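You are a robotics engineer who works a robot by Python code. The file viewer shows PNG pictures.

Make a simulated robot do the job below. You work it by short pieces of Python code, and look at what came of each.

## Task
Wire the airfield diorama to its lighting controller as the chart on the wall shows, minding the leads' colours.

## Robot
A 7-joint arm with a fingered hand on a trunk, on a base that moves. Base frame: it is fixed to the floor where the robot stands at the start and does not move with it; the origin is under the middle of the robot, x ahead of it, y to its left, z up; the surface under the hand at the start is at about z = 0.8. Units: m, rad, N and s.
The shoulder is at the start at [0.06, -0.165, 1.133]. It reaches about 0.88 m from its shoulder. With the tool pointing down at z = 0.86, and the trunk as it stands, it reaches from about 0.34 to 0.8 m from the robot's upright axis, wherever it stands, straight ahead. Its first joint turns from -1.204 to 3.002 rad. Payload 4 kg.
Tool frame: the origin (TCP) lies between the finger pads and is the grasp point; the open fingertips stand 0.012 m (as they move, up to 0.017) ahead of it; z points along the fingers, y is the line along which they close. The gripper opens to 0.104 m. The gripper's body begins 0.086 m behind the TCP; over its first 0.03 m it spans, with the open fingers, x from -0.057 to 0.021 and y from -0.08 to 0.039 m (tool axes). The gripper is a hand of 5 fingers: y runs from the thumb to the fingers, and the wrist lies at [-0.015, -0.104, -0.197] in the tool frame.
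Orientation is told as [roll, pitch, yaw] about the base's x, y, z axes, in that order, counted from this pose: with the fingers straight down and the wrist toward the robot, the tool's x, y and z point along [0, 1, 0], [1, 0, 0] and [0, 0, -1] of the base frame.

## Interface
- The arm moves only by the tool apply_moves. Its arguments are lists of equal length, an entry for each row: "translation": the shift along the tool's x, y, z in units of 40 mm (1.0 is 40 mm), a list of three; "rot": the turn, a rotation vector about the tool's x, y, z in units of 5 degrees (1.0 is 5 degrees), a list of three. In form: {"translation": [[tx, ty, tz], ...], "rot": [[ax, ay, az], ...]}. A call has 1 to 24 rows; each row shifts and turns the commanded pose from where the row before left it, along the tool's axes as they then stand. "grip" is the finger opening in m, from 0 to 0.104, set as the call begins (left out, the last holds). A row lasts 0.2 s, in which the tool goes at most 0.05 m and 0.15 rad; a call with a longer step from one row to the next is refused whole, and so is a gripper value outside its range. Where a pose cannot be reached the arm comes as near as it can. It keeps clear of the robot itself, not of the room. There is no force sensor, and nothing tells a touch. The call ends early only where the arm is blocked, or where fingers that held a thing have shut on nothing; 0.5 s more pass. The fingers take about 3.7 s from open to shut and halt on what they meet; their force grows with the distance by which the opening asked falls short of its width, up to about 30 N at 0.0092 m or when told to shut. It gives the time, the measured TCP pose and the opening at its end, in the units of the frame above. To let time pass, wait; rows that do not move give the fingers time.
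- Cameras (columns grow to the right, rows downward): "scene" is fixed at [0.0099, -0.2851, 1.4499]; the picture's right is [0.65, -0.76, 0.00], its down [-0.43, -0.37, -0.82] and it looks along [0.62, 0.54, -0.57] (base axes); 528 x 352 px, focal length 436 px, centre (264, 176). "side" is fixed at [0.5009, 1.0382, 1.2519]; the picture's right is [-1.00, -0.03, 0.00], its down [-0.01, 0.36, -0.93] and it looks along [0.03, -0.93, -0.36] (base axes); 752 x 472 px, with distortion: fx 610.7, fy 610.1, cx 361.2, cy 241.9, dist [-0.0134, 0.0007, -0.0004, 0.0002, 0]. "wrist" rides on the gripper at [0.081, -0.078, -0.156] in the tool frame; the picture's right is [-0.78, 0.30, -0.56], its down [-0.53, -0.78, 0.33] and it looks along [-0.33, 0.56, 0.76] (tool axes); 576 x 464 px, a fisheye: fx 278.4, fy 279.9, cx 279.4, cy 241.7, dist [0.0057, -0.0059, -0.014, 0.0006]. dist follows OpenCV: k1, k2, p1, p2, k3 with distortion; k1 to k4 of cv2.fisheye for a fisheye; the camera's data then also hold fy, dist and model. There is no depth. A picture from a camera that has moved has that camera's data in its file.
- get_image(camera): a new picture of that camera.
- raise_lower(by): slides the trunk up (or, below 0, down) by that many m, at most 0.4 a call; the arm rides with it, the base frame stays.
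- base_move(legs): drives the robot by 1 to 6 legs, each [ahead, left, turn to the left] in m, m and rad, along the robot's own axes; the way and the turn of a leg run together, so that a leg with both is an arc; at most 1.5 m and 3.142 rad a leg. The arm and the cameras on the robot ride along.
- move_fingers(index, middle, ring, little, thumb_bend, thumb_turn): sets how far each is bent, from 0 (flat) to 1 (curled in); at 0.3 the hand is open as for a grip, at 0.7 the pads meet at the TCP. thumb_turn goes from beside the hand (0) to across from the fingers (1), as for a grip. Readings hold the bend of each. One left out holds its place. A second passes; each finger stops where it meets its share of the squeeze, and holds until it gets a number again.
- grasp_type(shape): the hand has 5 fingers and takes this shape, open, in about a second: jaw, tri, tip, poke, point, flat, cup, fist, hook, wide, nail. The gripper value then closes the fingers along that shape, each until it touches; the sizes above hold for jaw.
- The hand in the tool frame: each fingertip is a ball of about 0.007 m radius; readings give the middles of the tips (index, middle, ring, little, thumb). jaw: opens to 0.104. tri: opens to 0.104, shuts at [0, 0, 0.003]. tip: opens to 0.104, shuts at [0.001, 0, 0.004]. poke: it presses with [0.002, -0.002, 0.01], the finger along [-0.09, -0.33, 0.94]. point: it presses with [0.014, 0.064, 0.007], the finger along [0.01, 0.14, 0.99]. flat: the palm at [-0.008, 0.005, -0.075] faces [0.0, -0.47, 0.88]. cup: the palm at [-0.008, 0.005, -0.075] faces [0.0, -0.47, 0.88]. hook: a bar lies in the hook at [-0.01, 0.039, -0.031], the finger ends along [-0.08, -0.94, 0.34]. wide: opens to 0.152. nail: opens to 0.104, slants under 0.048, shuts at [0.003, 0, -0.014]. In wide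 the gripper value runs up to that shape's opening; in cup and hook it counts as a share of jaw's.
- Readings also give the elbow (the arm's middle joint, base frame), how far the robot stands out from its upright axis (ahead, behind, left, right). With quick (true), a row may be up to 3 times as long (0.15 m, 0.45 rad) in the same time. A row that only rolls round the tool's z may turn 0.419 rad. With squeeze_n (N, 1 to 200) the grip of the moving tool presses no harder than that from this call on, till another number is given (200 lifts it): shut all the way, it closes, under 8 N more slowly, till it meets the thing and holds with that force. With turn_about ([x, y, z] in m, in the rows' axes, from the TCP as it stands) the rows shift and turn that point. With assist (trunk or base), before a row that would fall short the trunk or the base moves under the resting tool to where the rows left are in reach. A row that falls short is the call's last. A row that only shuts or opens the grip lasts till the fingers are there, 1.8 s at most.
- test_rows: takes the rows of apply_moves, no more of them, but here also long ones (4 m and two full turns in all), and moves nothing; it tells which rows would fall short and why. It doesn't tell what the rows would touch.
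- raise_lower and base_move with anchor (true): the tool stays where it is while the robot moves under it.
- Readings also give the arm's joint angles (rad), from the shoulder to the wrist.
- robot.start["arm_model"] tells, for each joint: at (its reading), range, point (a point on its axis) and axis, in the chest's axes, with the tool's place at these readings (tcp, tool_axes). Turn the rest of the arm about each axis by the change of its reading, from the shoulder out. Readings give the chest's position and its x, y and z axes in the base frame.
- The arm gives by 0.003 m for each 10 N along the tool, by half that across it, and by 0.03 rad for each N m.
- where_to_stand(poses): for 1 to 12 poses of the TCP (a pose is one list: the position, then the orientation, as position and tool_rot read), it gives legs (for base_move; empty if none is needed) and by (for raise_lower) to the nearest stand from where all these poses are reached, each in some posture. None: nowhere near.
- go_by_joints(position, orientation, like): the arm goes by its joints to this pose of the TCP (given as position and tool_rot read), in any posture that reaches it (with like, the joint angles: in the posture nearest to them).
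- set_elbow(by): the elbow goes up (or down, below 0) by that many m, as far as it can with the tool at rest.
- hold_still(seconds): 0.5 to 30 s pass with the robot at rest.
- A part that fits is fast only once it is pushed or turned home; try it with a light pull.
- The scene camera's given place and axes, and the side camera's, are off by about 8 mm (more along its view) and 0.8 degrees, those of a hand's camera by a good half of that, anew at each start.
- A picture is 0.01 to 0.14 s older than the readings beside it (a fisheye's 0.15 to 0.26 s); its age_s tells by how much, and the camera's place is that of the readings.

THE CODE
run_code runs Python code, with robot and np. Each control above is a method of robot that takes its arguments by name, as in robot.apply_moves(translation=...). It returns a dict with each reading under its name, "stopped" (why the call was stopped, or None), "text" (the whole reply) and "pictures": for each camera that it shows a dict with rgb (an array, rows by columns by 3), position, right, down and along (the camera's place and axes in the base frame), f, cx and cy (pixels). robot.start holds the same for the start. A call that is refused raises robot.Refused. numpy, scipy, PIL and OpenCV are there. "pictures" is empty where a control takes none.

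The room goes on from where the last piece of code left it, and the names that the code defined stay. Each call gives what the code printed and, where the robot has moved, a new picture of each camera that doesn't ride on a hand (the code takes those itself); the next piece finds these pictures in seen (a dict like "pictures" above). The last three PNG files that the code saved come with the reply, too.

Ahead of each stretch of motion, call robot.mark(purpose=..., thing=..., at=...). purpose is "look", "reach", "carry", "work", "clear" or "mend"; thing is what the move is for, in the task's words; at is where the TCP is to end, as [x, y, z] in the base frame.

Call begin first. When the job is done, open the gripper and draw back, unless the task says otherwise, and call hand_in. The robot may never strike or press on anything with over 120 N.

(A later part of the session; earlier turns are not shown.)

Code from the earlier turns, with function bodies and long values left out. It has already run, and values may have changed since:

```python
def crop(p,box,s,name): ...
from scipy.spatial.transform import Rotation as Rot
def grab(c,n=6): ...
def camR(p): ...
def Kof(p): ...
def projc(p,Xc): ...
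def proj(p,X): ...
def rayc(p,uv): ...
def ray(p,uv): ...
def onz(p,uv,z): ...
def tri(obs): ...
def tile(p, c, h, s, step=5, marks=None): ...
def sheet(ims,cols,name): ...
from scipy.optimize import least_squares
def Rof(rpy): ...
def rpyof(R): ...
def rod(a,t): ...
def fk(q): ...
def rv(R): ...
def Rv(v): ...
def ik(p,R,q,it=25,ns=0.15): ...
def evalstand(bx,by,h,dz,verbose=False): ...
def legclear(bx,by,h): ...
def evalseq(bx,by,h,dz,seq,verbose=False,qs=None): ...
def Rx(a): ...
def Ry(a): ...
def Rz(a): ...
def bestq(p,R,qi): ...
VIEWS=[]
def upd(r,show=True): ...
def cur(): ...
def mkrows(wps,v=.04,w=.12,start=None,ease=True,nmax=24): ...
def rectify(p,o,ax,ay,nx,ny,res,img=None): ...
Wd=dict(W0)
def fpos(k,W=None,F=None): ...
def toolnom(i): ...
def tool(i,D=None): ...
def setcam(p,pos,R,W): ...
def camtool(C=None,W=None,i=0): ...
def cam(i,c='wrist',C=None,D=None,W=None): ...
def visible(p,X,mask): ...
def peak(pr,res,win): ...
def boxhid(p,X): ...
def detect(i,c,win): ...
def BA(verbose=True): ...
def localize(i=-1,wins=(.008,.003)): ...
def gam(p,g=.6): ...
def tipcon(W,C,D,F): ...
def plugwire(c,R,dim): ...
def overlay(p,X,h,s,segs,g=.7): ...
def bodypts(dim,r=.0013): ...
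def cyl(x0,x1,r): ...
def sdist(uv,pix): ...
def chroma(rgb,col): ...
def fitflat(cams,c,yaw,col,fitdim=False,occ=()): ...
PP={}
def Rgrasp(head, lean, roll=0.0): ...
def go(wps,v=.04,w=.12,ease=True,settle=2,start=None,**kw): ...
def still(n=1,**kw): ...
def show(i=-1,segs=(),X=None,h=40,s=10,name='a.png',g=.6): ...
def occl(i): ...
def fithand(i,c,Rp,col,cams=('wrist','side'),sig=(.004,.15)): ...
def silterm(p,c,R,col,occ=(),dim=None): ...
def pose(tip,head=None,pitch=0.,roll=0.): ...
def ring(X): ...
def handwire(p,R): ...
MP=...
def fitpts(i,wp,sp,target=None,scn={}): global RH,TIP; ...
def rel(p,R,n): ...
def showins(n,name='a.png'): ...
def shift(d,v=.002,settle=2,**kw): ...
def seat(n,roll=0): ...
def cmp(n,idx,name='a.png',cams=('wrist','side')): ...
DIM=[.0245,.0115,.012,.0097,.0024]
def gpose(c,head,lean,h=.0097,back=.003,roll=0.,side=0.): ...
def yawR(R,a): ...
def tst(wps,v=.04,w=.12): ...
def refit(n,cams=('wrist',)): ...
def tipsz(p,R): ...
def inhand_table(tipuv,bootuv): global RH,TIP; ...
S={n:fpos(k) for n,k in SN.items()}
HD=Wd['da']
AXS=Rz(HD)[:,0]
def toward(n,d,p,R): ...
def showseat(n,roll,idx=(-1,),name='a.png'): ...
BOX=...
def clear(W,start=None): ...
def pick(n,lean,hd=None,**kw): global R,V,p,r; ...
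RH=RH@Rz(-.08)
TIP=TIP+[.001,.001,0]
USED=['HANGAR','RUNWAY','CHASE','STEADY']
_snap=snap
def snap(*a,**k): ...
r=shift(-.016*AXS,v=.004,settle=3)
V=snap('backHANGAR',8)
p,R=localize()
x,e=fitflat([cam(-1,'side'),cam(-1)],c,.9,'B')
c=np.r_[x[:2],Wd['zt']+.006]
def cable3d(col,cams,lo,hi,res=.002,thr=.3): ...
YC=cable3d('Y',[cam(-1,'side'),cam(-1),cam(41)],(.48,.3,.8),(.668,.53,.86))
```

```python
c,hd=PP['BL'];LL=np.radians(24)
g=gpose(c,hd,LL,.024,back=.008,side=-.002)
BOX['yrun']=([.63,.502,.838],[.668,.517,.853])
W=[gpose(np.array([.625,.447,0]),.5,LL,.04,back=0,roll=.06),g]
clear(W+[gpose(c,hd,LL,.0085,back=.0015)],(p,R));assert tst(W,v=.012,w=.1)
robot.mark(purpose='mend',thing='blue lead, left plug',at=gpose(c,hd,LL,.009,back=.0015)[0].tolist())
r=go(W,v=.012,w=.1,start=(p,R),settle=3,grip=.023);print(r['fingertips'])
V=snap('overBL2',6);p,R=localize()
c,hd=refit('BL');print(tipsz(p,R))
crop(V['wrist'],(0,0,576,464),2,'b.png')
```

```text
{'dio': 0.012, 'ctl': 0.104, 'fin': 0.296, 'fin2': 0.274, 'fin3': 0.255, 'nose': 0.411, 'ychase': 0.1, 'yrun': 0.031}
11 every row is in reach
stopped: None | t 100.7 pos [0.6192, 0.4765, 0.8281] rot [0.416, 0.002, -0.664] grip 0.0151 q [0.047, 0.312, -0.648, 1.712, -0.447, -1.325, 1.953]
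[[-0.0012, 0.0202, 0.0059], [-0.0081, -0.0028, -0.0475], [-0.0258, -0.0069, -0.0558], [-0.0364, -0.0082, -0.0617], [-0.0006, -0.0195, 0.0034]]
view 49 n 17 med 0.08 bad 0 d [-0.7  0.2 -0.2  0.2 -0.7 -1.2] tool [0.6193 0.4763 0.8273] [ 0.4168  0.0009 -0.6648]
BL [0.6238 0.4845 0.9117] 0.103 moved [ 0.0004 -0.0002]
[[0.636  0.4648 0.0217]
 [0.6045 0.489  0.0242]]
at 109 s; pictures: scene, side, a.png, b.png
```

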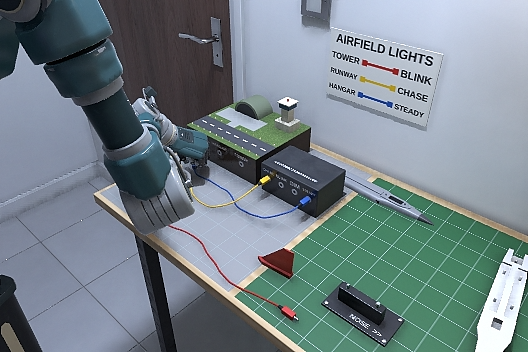

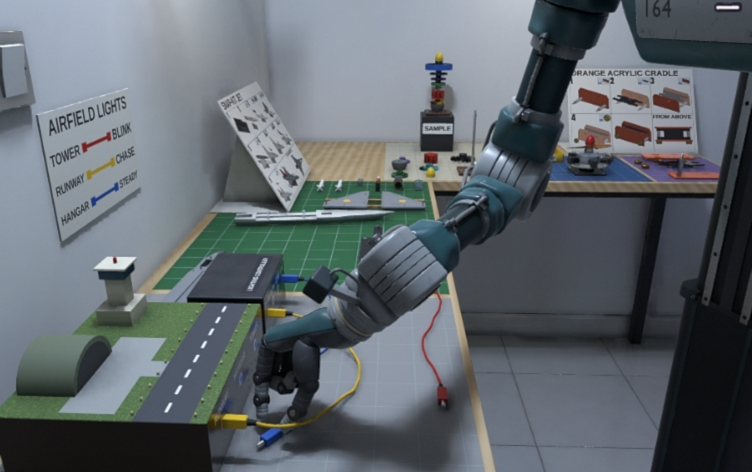

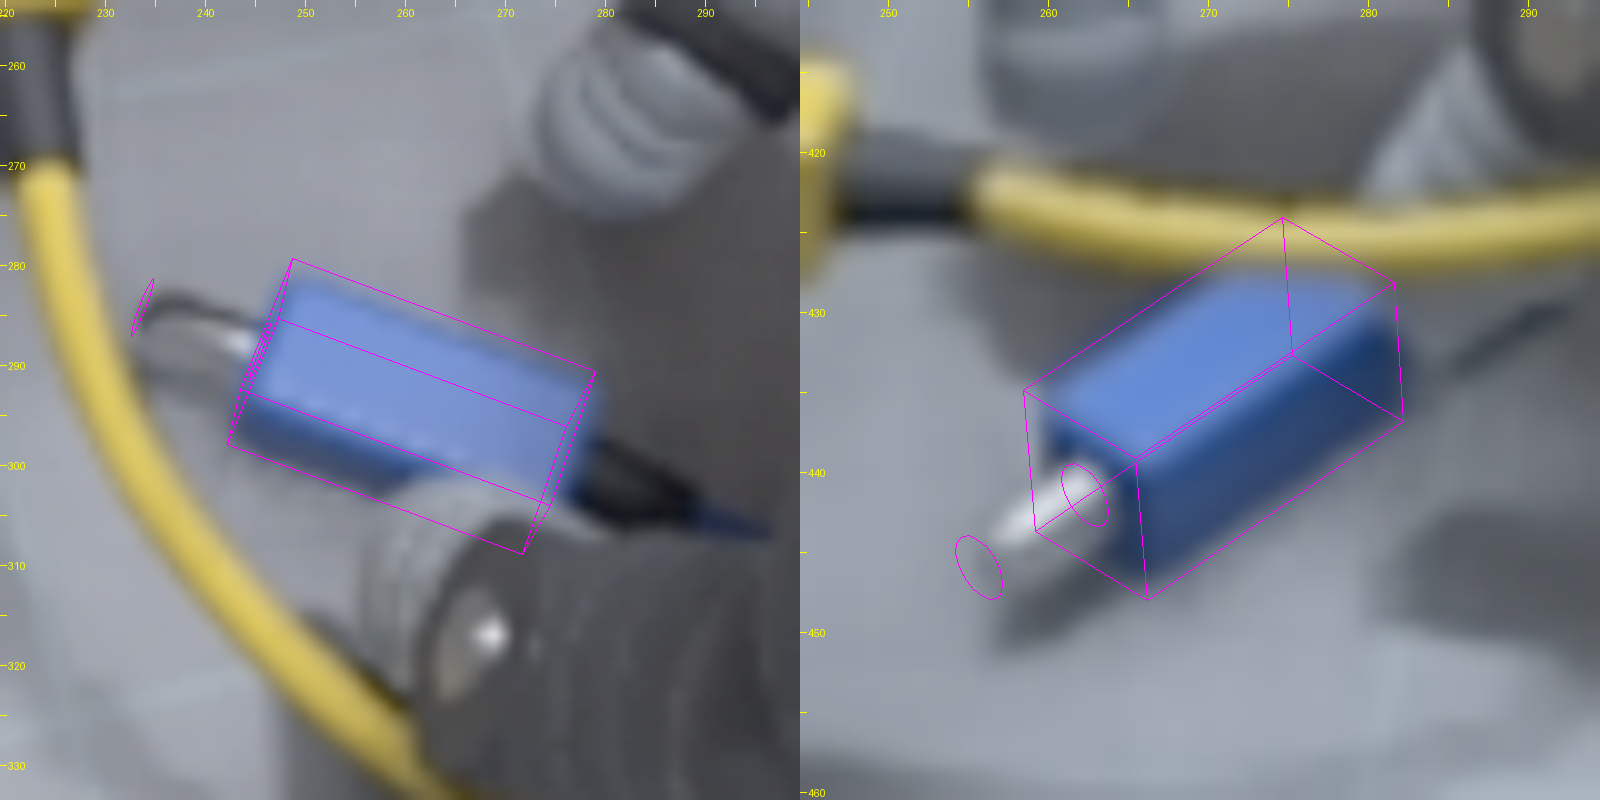

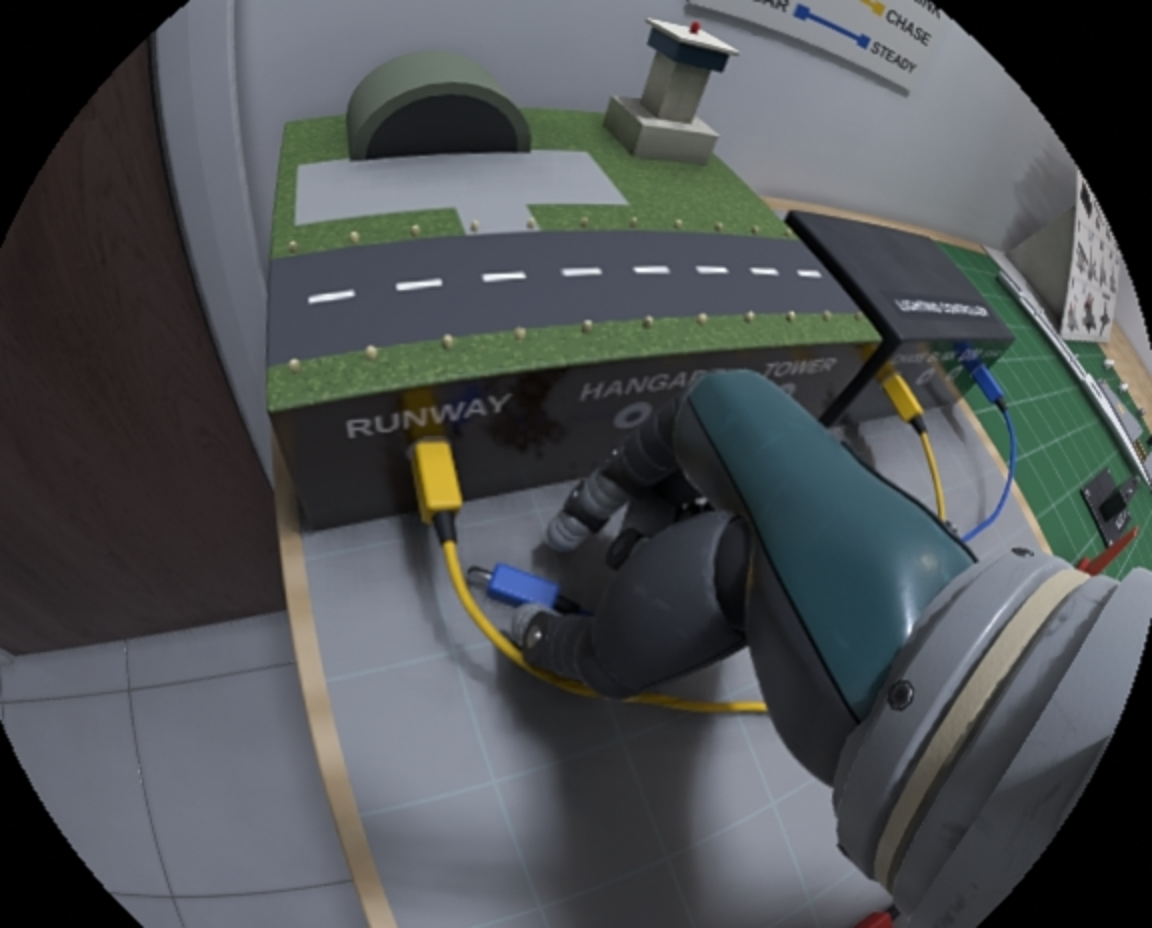

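```python
r=go([gpose(c,hd,LL,.018,back=.003),gpose(c,hd,LL,.008,back=.0015)],v=.005,w=.04,start=(p,R),settle=2);print(r['fingertips'])
V=snap('atBL2',6);p,R=localize();t=tipsz(p,R);print(t,Rz(hd).T@np.r_[t.mean(0)[:2]-c[:2],0]);show()
```

```text
stopped: None | t 112.3 pos [0.6223, 0.4813, 0.8117] rot [0.426, 0.0, -0.656] grip 0.0231 q [0.054, 0.295, -0.654, 1.651, -0.464, -1.274, 1.977]
[[0.0005, 0.0178, 0.004], [-0.0081, -0.0028, -0.0475], [-0.0258, -0.0069, -0.0558], [-0.0364, -0.0082, -0.0617], [-0.0006, -0.0195, 0.0034]]
view 50 n 16 med 0.11 bad 0 d [-1.   0.8  0.7  0.  -0.4 -0.8] tool [0.621  0.4821 0.8124] [ 0.4262  0.0004 -0.656 ]
[[0.6364 0.4729 0.0092]
 [0.6061 0.4947 0.0093]] [-0.0021  0.0016  0.    ]
at 112 s; pictures: scene, side, a.png
```

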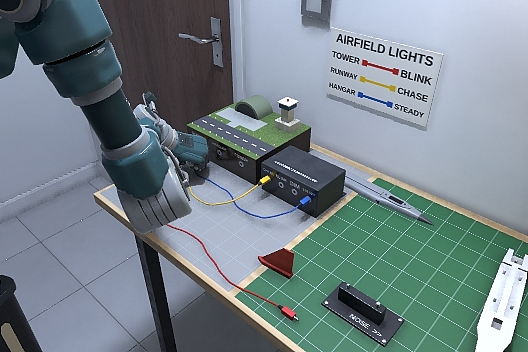

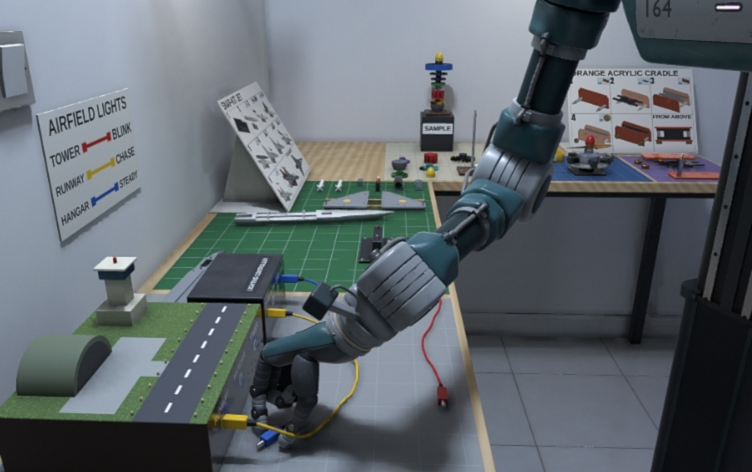

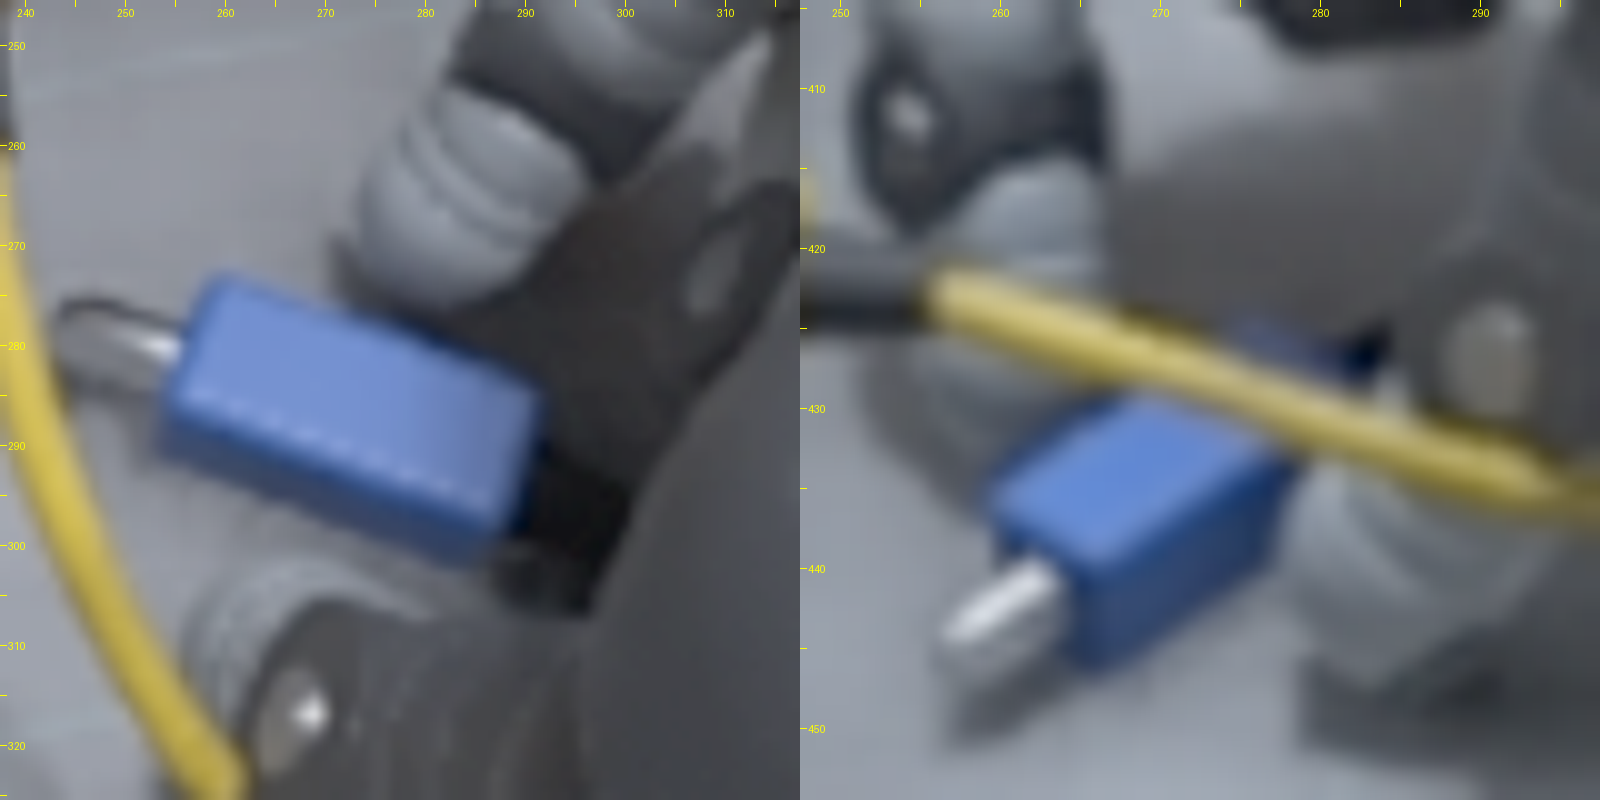

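```python
r=still(grip=0.);print(r['fingertips'])
V=snap('gripBL2',6);p,R=localize();print(tipsz(p,R))
tile(gam(cam(-1),.6),(270,287),(37,26),14).save('a.png')
```

```text
stopped: None | t 113.9 pos [0.6214, 0.4825, 0.8122] rot [0.426, 0.002, -0.656] grip 0.0015 q [0.054, 0.295, -0.654, 1.649, -0.463, -1.272, 1.976]
[[0.0011, 0.007, 0.0042], [-0.0087, -0.0025, -0.0528], [-0.0252, -0.0062, -0.0605], [-0.0352, -0.0078, -0.0673], [0.0011, -0.0141, 0.0036]]
view 51 n 17 med 0.1 bad 0 d [-0.6  0.6  0.3  0.3  1.4 -0.1] tool [0.621  0.4827 0.8121] [ 0.4254  0.004  -0.6551]
[[0.6282 0.4806 0.009 ]
 [0.6113 0.4933 0.0096]]
at 114 s; pictures: scene, side, a.png
```

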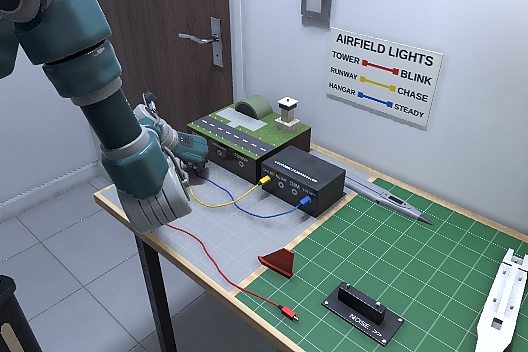

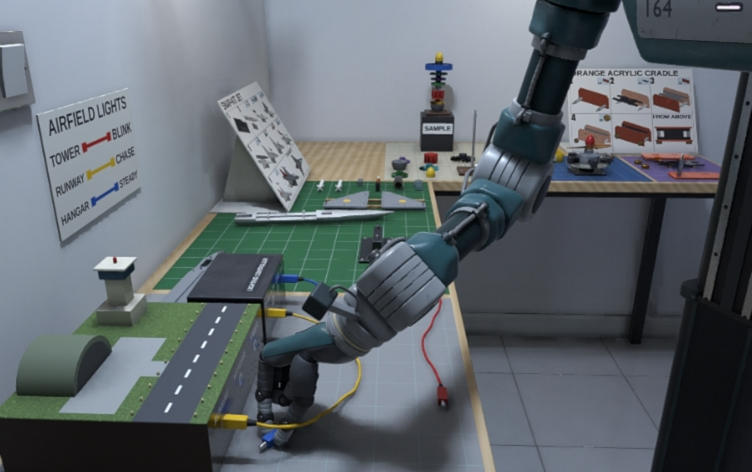

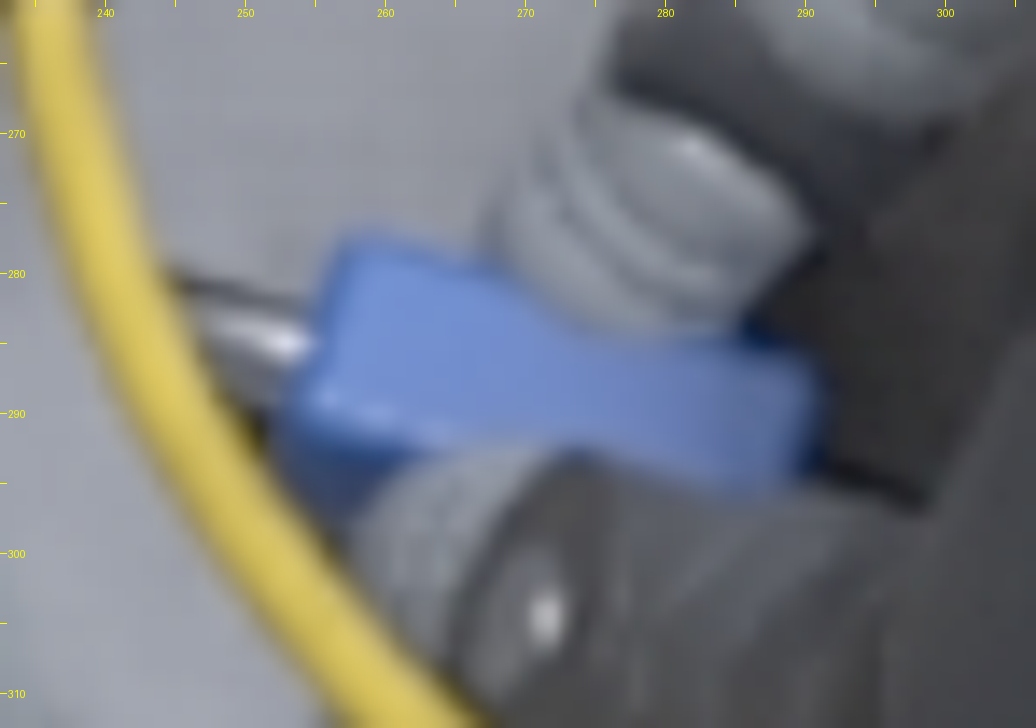

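```python
X,h0=inhand_table((242.5,282.8),(299,297))
RH=RH@Rz(-.08);TIP=TIP+[.001,.001,0]
W=[pose(X+[.001,-.016,.008],h0-.15,0,.02),pose([.637,.455,.833],.5,0,.1),pose([.646,.431,.845],.05,0,.16),pose(S['HANGAR']-.007*AXS,None,0,.16)]
clear(W,(p,R))
if tst(W,v=.014,w=.11):
    robot.mark(purpose='carry',thing='blue lead, left plug to HANGAR',at=W[-1][0].tolist())
    r=go(W,v=.014,w=.11,start=(p,R),settle=3);print(r['fingertips'])
    V=snap('preHANGAR',8);p,R=localize();print(rel(p,R,'HANGAR'))
    showins('HANGAR')
```

```text
len 0.04213066388844297 head 1.0353605635855385 [ 0.0194 -0.0042  0.0158] [ 0.9042 -0.1194  0.4102]
{'dio': 0.013, 'ctl': 0.099, 'fin': 0.289, 'fin2': 0.266, 'fin3': 0.247, 'nose': 0.404, 'ychase': 0.093, 'yrun': 0.031}
11 every row is in reach
stopped: None | t 117.2 pos [0.6337, 0.4259, 0.8511] rot [0.424, 0.153, -1.631] grip 0.0019 q [0.141, 0.042, -0.382, 1.583, -0.534, -1.815, 2.461]
[[0.0011, 0.0076, 0.0045], [-0.0087, -0.0017, -0.0599], [-0.0249, -0.0051, -0.0662], [-0.0374, -0.0052, -0.0709], [-0.0002, -0.0133, 0.0033]]
view 52 n 26 med 0.1 bad 0 d [ 0.   0.4 -1.3 -1.4  1.4 -0.9] tool [0.6337 0.4264 0.8497] [ 0.422   0.1523 -1.632 ]
[-7.7 -0.7 -0.5]
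at 117 s; pictures: scene, side, a.png
```

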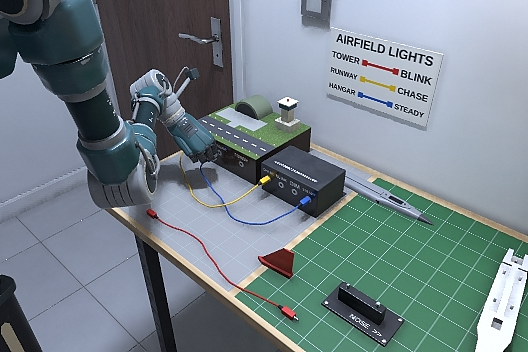

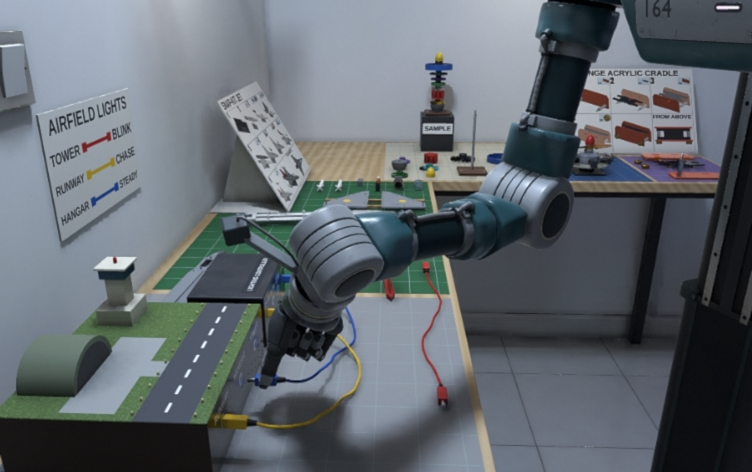

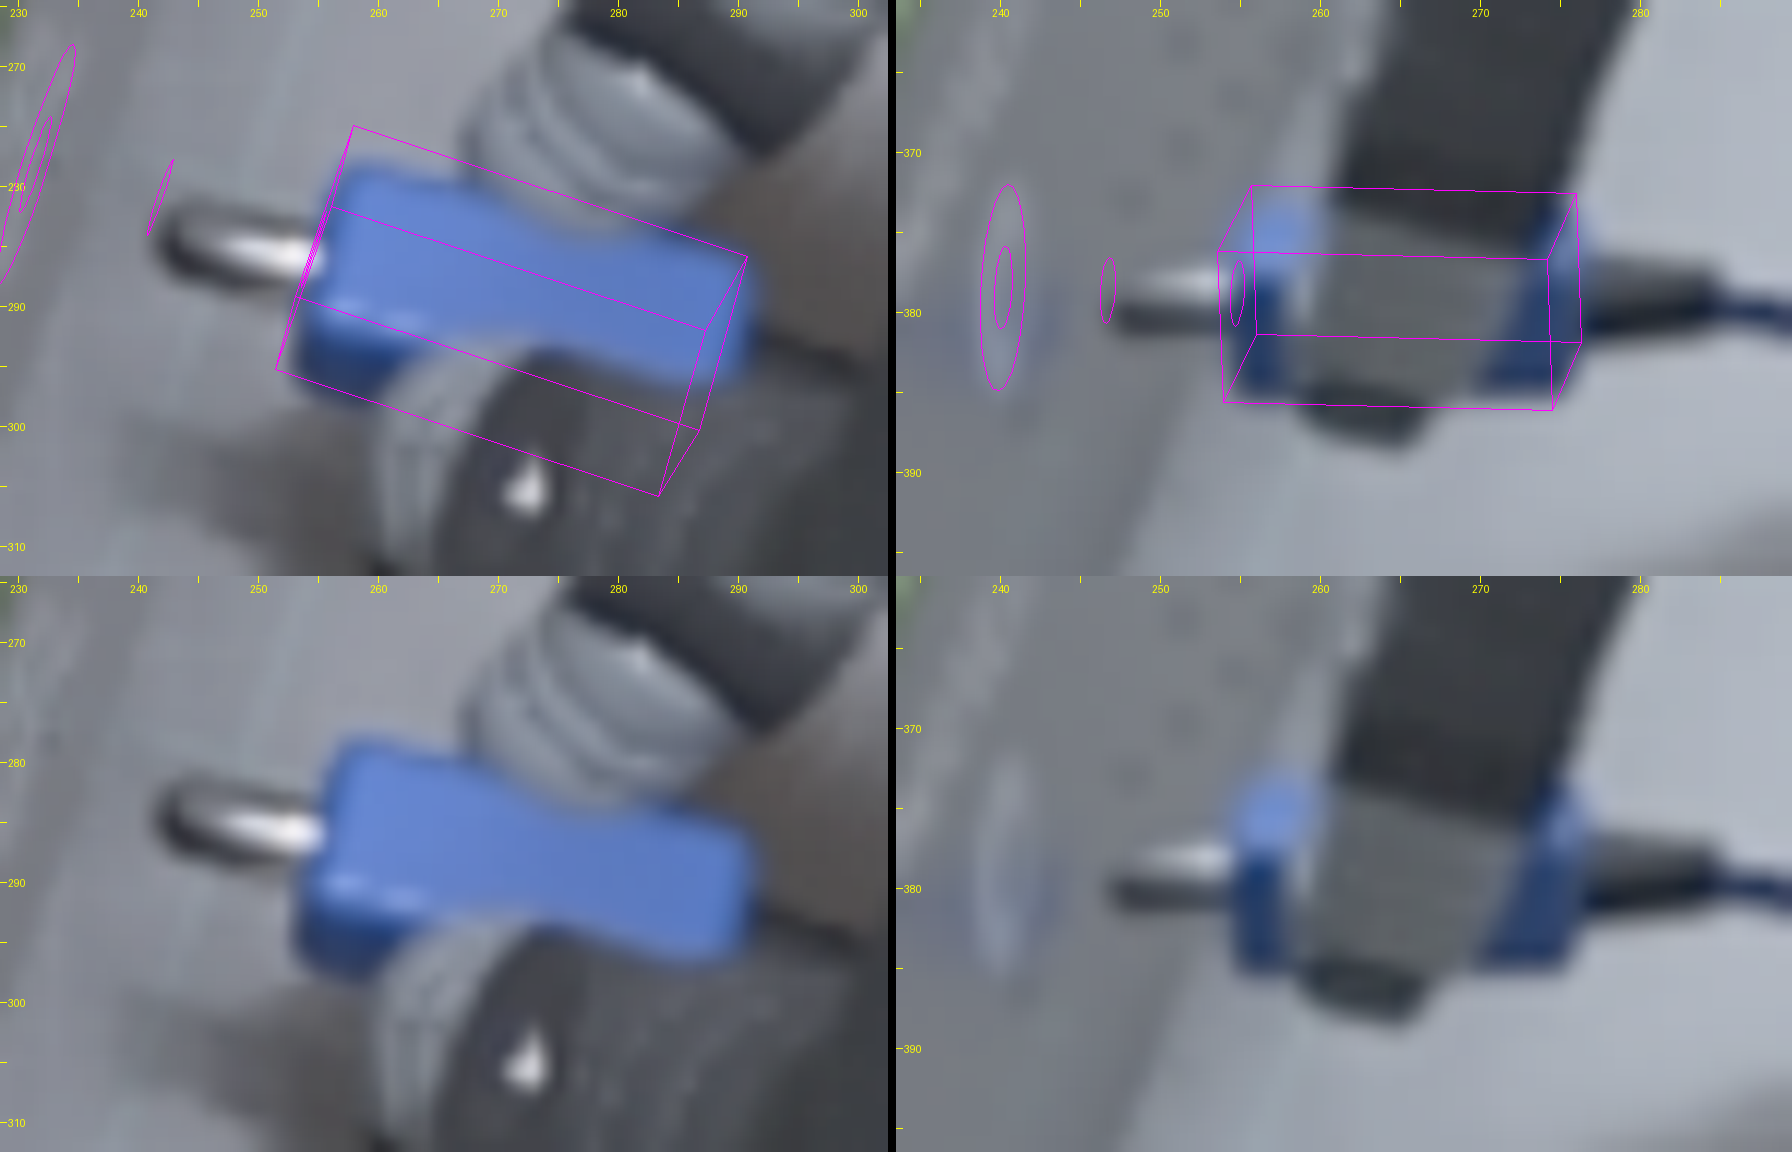

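```python
def fitpts(i,wp,sp,target=None):
    global TIP,RH
    i%=len(VIEWS);p,R=tool(i);Rp0=R@RH;c0=p+R@TIP-Rp0[:,0]*.0215
    def f(x):
        Rp=Rv(x[3:])@Rp0;c=c0+x[:3]
        return np.concatenate([(proj(cam(i,k),c+Rp@MP[n])[0]-uv)*([1,3] if n=='tip' else 1) for k,o in(('wrist',wp),('side',sp)) for n,uv in o.items()]+[x[3:]*1.5,x[:3]*30])
    s=least_squares(f,np.zeros(6),x_scale=np.repeat([.001,.05],3));Rp=Rv(s.x[3:])@Rp0;c=c0+s.x[:3];tip=c+Rp@MP['tip']
    TIP=R.T@(tip-p);RH=R.T@Rp;e=Rot.from_matrix(Rp).as_euler('xyz')
    print('res',s.fun[:-6].round(1),'\ntip',tip,'rpy',e,'TIP',TIP,'axis',RH[:,0])
    if target: print('tip - socket (along,left,up) mm',(Rz(HD).T@(tip-S[target])*1000).round(1))
    return tip,e
tip,e=fitpts(-1,dict(tip=(241.6,284.2),fr=(256.8,277.7),rr=(291.3,286),flb=(252.8,296)),dict(tip=(246.8,379.3),boot=(284.9,379.2)),'HANGAR')
r=go([pose(S['HANGAR']-.0025*AXS+[0,-.0003,0],HD-.04,0,e[0])],v=.002,w=.04,start=(p,R),ease=False,settle=3);print(r['fingertips'])
V=snap('mouthHANGAR',8);p,R=localize();print(rel(p,R,'HANGAR'))
showins('HANGAR')
```

```text
res [ 0.1 -0.1  0.8  0.6 -0.8 -0.2  0.4  0.2  0.  -0.  -0.9 -0.2] 
tip [0.6583 0.4315 0.8449] rpy [ 0.118  -0.0383  0.0889] TIP [ 0.0198 -0.0057  0.0152] axis [ 0.9076 -0.1535  0.3908]
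tip - socket (along,left,up) mm [-8.4  1.8  0.2]
stopped: None | t 118.8 pos [0.6404, 0.4279, 0.8515] rot [0.383, 0.15, -1.792] grip 0.0018 q [0.211, -0.01, -0.332, 1.489, -0.531, -1.892, 2.539]
[[0.0011, 0.0076, 0.0045], [-0.0097, -0.0016, -0.0592], [-0.0249, -0.0051, -0.0662], [-0.0374, -0.0052, -0.0709], [-0.0002, -0.0133, 0.0033]]
view 53 n 24 med 0.07 bad 0 d [-0.3  0.2 -0.5 -0.  -0.8 -0.3] tool [0.6394 0.4277 0.8503] [ 0.3834  0.1493 -1.7931]
[-2.3 -0.7 -0.1]
at 119 s; pictures: scene, side, a.png
```

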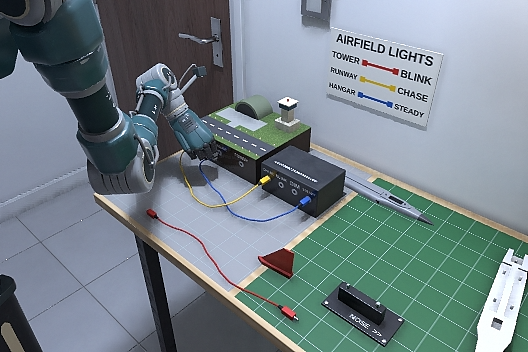

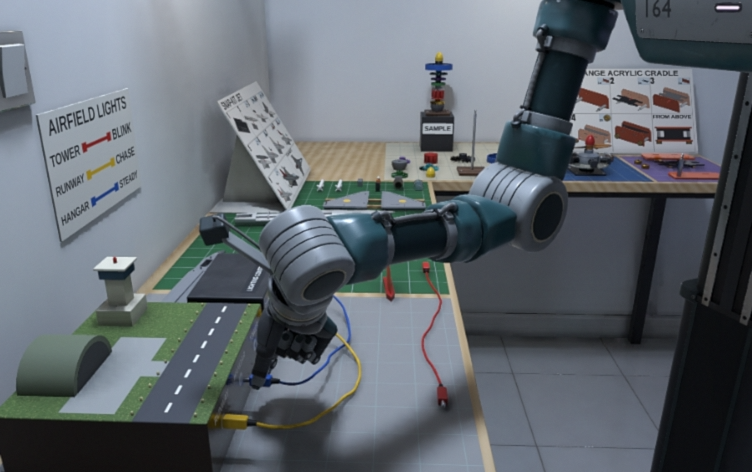

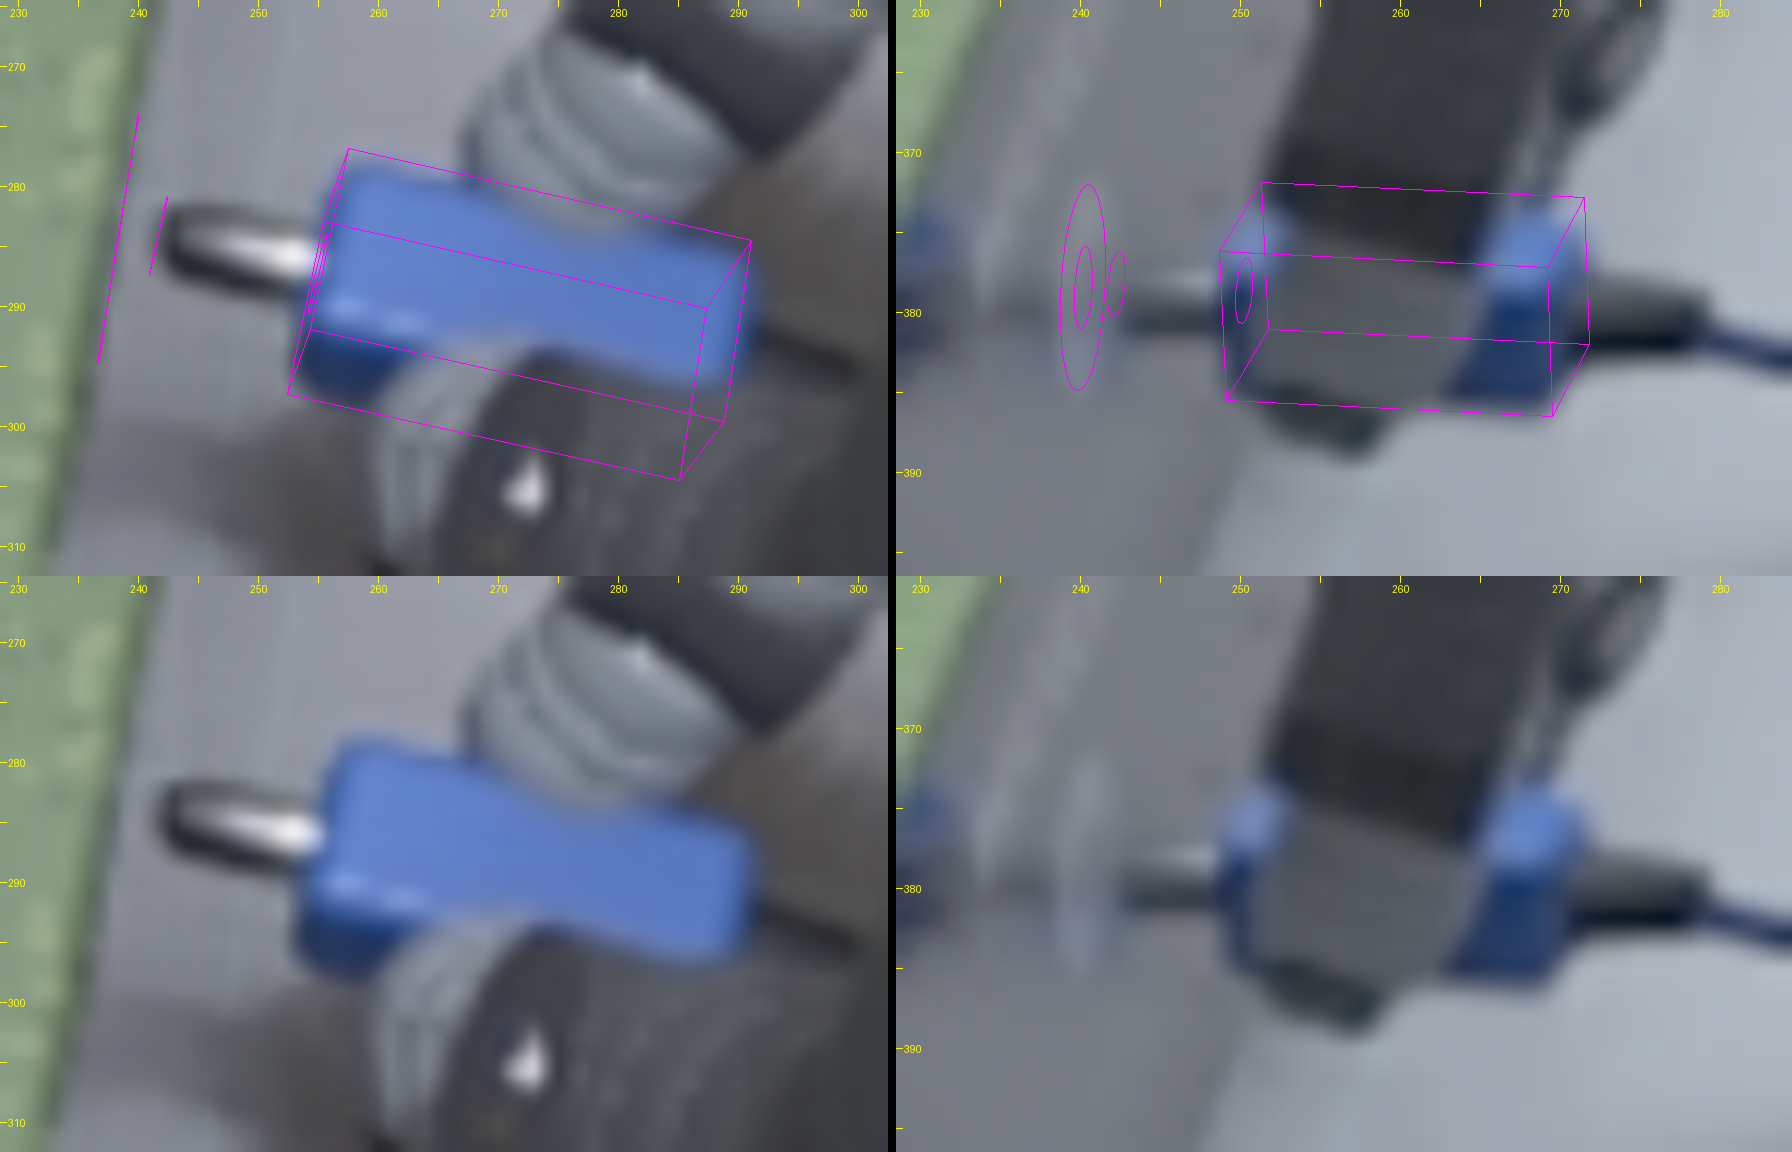

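```python
tip,e=fitpts(-1,dict(tip=(241.6,284.2),fr=(256.8,277.7),rr=(291.3,286),flb=(252.8,296)),dict(tip=(242.5,379.2),boot=(279.2,380.9)),'HANGAR')
a=toward('HANGAR',-.0018,p,R)[0]+[0,-.0003,0]
r=go([(a,R)],v=.002,start=(p,R),ease=False,settle=2);print(r['fingertips'])
V=snap('mouthHANGAR2',10);p,R=localize();print(rel(p,R,'HANGAR'))
showins('HANGAR')
```

```text
res [ 0.2 -0.1  0.8  0.6 -1.1 -0.3  0.4  0.1  0.  -0.  -0.6 -0.1] 
tip [0.6642 0.4285 0.843 ] rpy [ 0.1234  0.0055 -0.067 ] TIP [ 0.0193 -0.0051  0.0165] axis [ 0.9056 -0.1522  0.396 ]
tip - socket (along,left,up) mm [-2.4 -1.1 -1.6]
stopped: None | t 119.6 pos [0.6415, 0.4281, 0.8514] rot [0.383, 0.15, -1.792] grip 0.0017 q [0.215, -0.01, -0.332, 1.491, -0.531, -1.895, 2.538]
[[0.0011, 0.0076, 0.0045], [-0.0097, -0.0016, -0.0592], [-0.0249, -0.0051, -0.0662], [-0.0363, -0.0055, -0.0709], [-0.0001, -0.0127, 0.004]]
view 54 n 24 med 0.12 bad 0 d [-0.1  0.   0.4 -1.   0.4 -1. ] tool [0.6402 0.4281 0.8516] [ 0.3835  0.1493 -1.7921]
[-1.7 -0.6 -0.3]
at 120 s; pictures: scene, side, a.png
```

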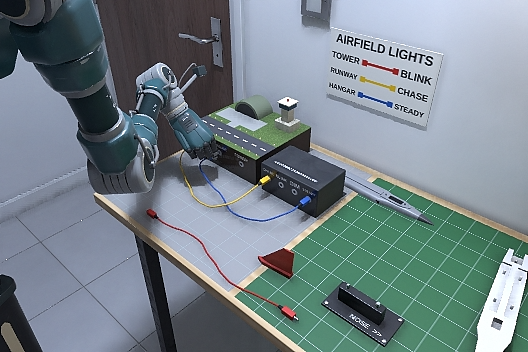

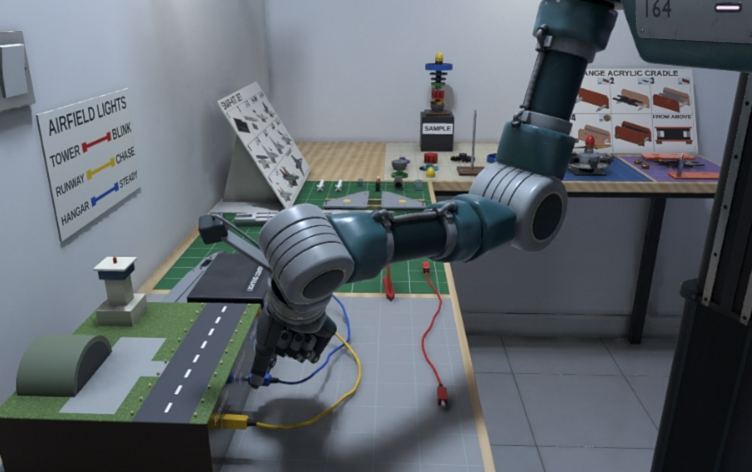

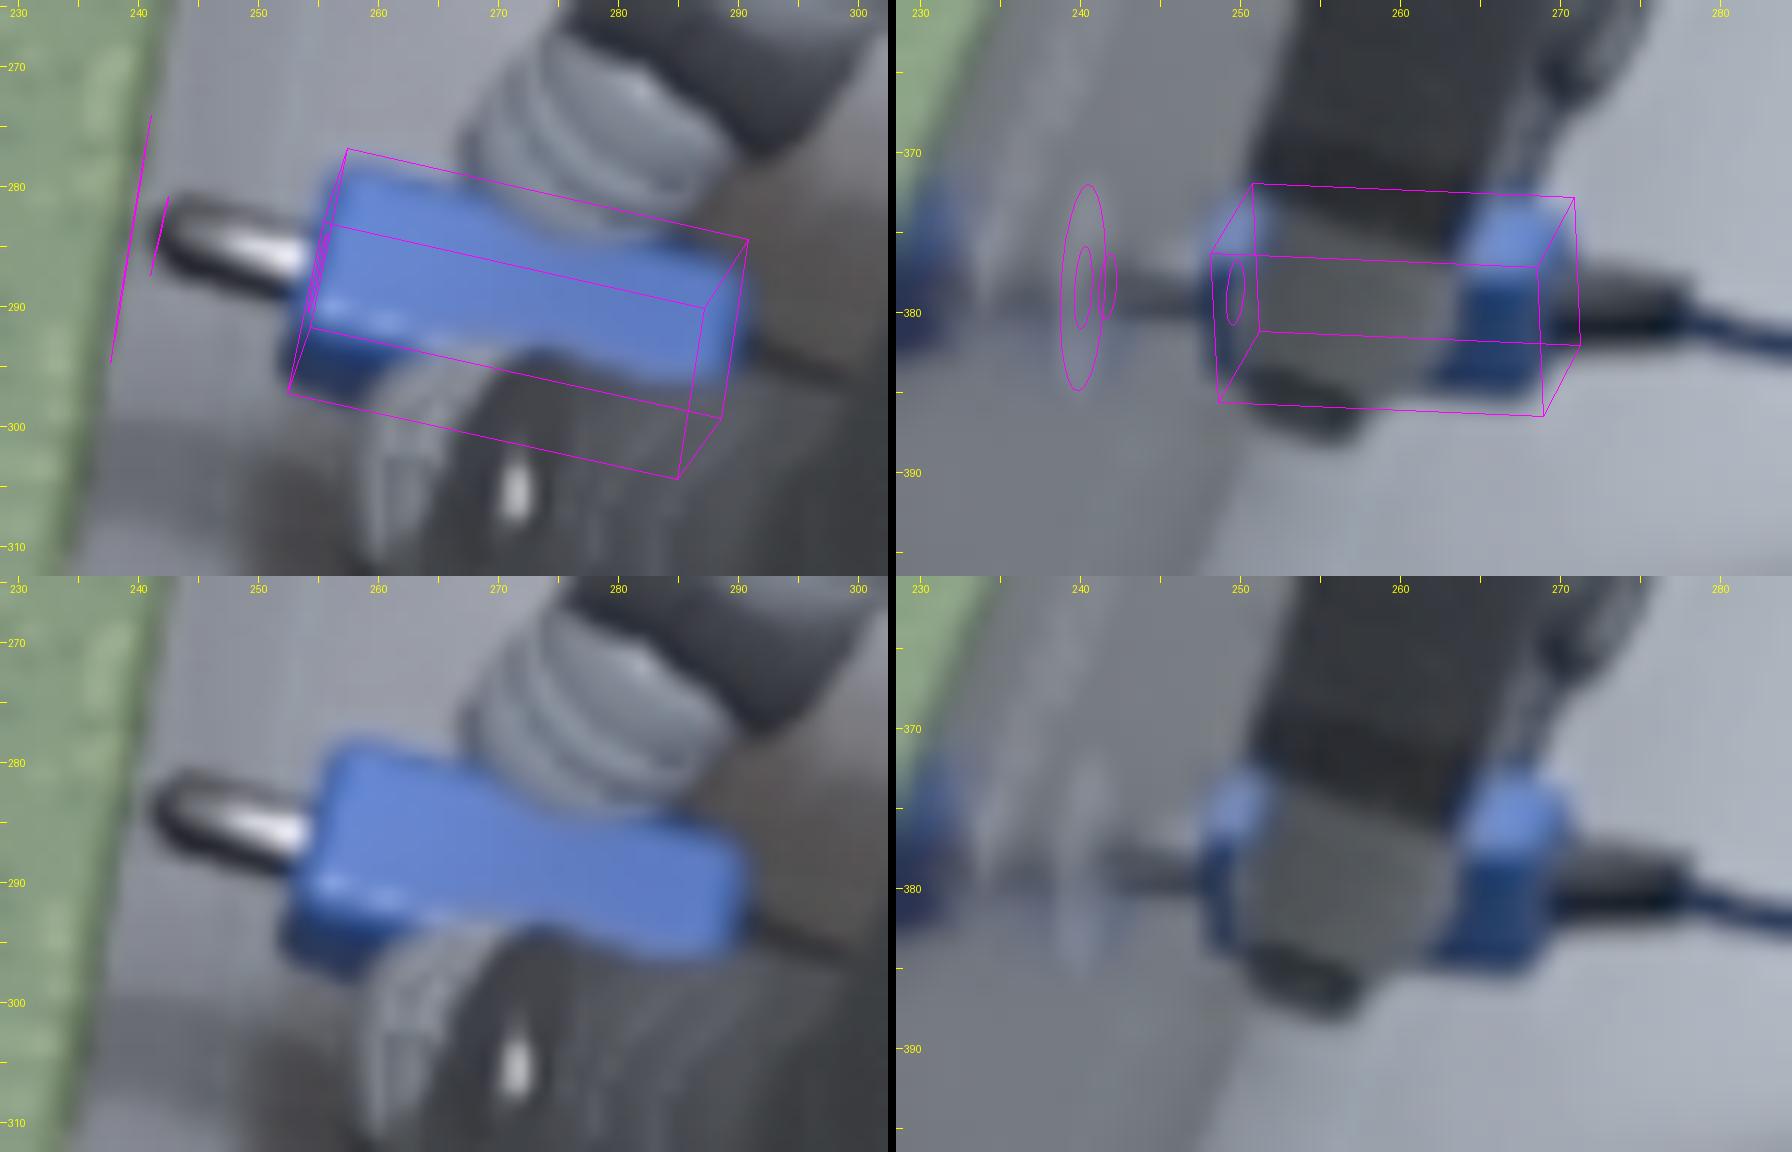

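```python
r=go([(p+.001*AXS+[0,.0004,.0001],R),(p+.0052*AXS+[0,.0005,.0001],R)],v=.0013,start=(p,R),ease=False,settle=2);print(r['fingertips'],r['chest position'])
V=snap('halfHANGAR',8);p,R=localize();print(rel(p,R,'HANGAR'))
showins('HANGAR')
```

```text
stopped: None | t 121.4 pos [0.6463, 0.4302, 0.8517] rot [0.382, 0.149, -1.794] grip 0.0009 q [0.23, -0.012, -0.325, 1.468, -0.527, -1.888, 2.534]
[[0.0011, 0.0076, 0.0045], [-0.0097, -0.0016, -0.0592], [-0.0249, -0.0051, -0.0662], [-0.0363, -0.0055, -0.0709], [-0.0006, -0.0122, 0.003]] [0.1325, 0.3959, 1.3516]
view 55 n 24 med 0.1 bad 0 d [-0.3 -0.8  0.8 -0.6  0.6  0.2] tool [0.6451 0.4289 0.8521] [ 0.3814  0.1488 -1.7933]
[3.2 0.3 0.1]
at 121 s; pictures: scene, side, a.png
```

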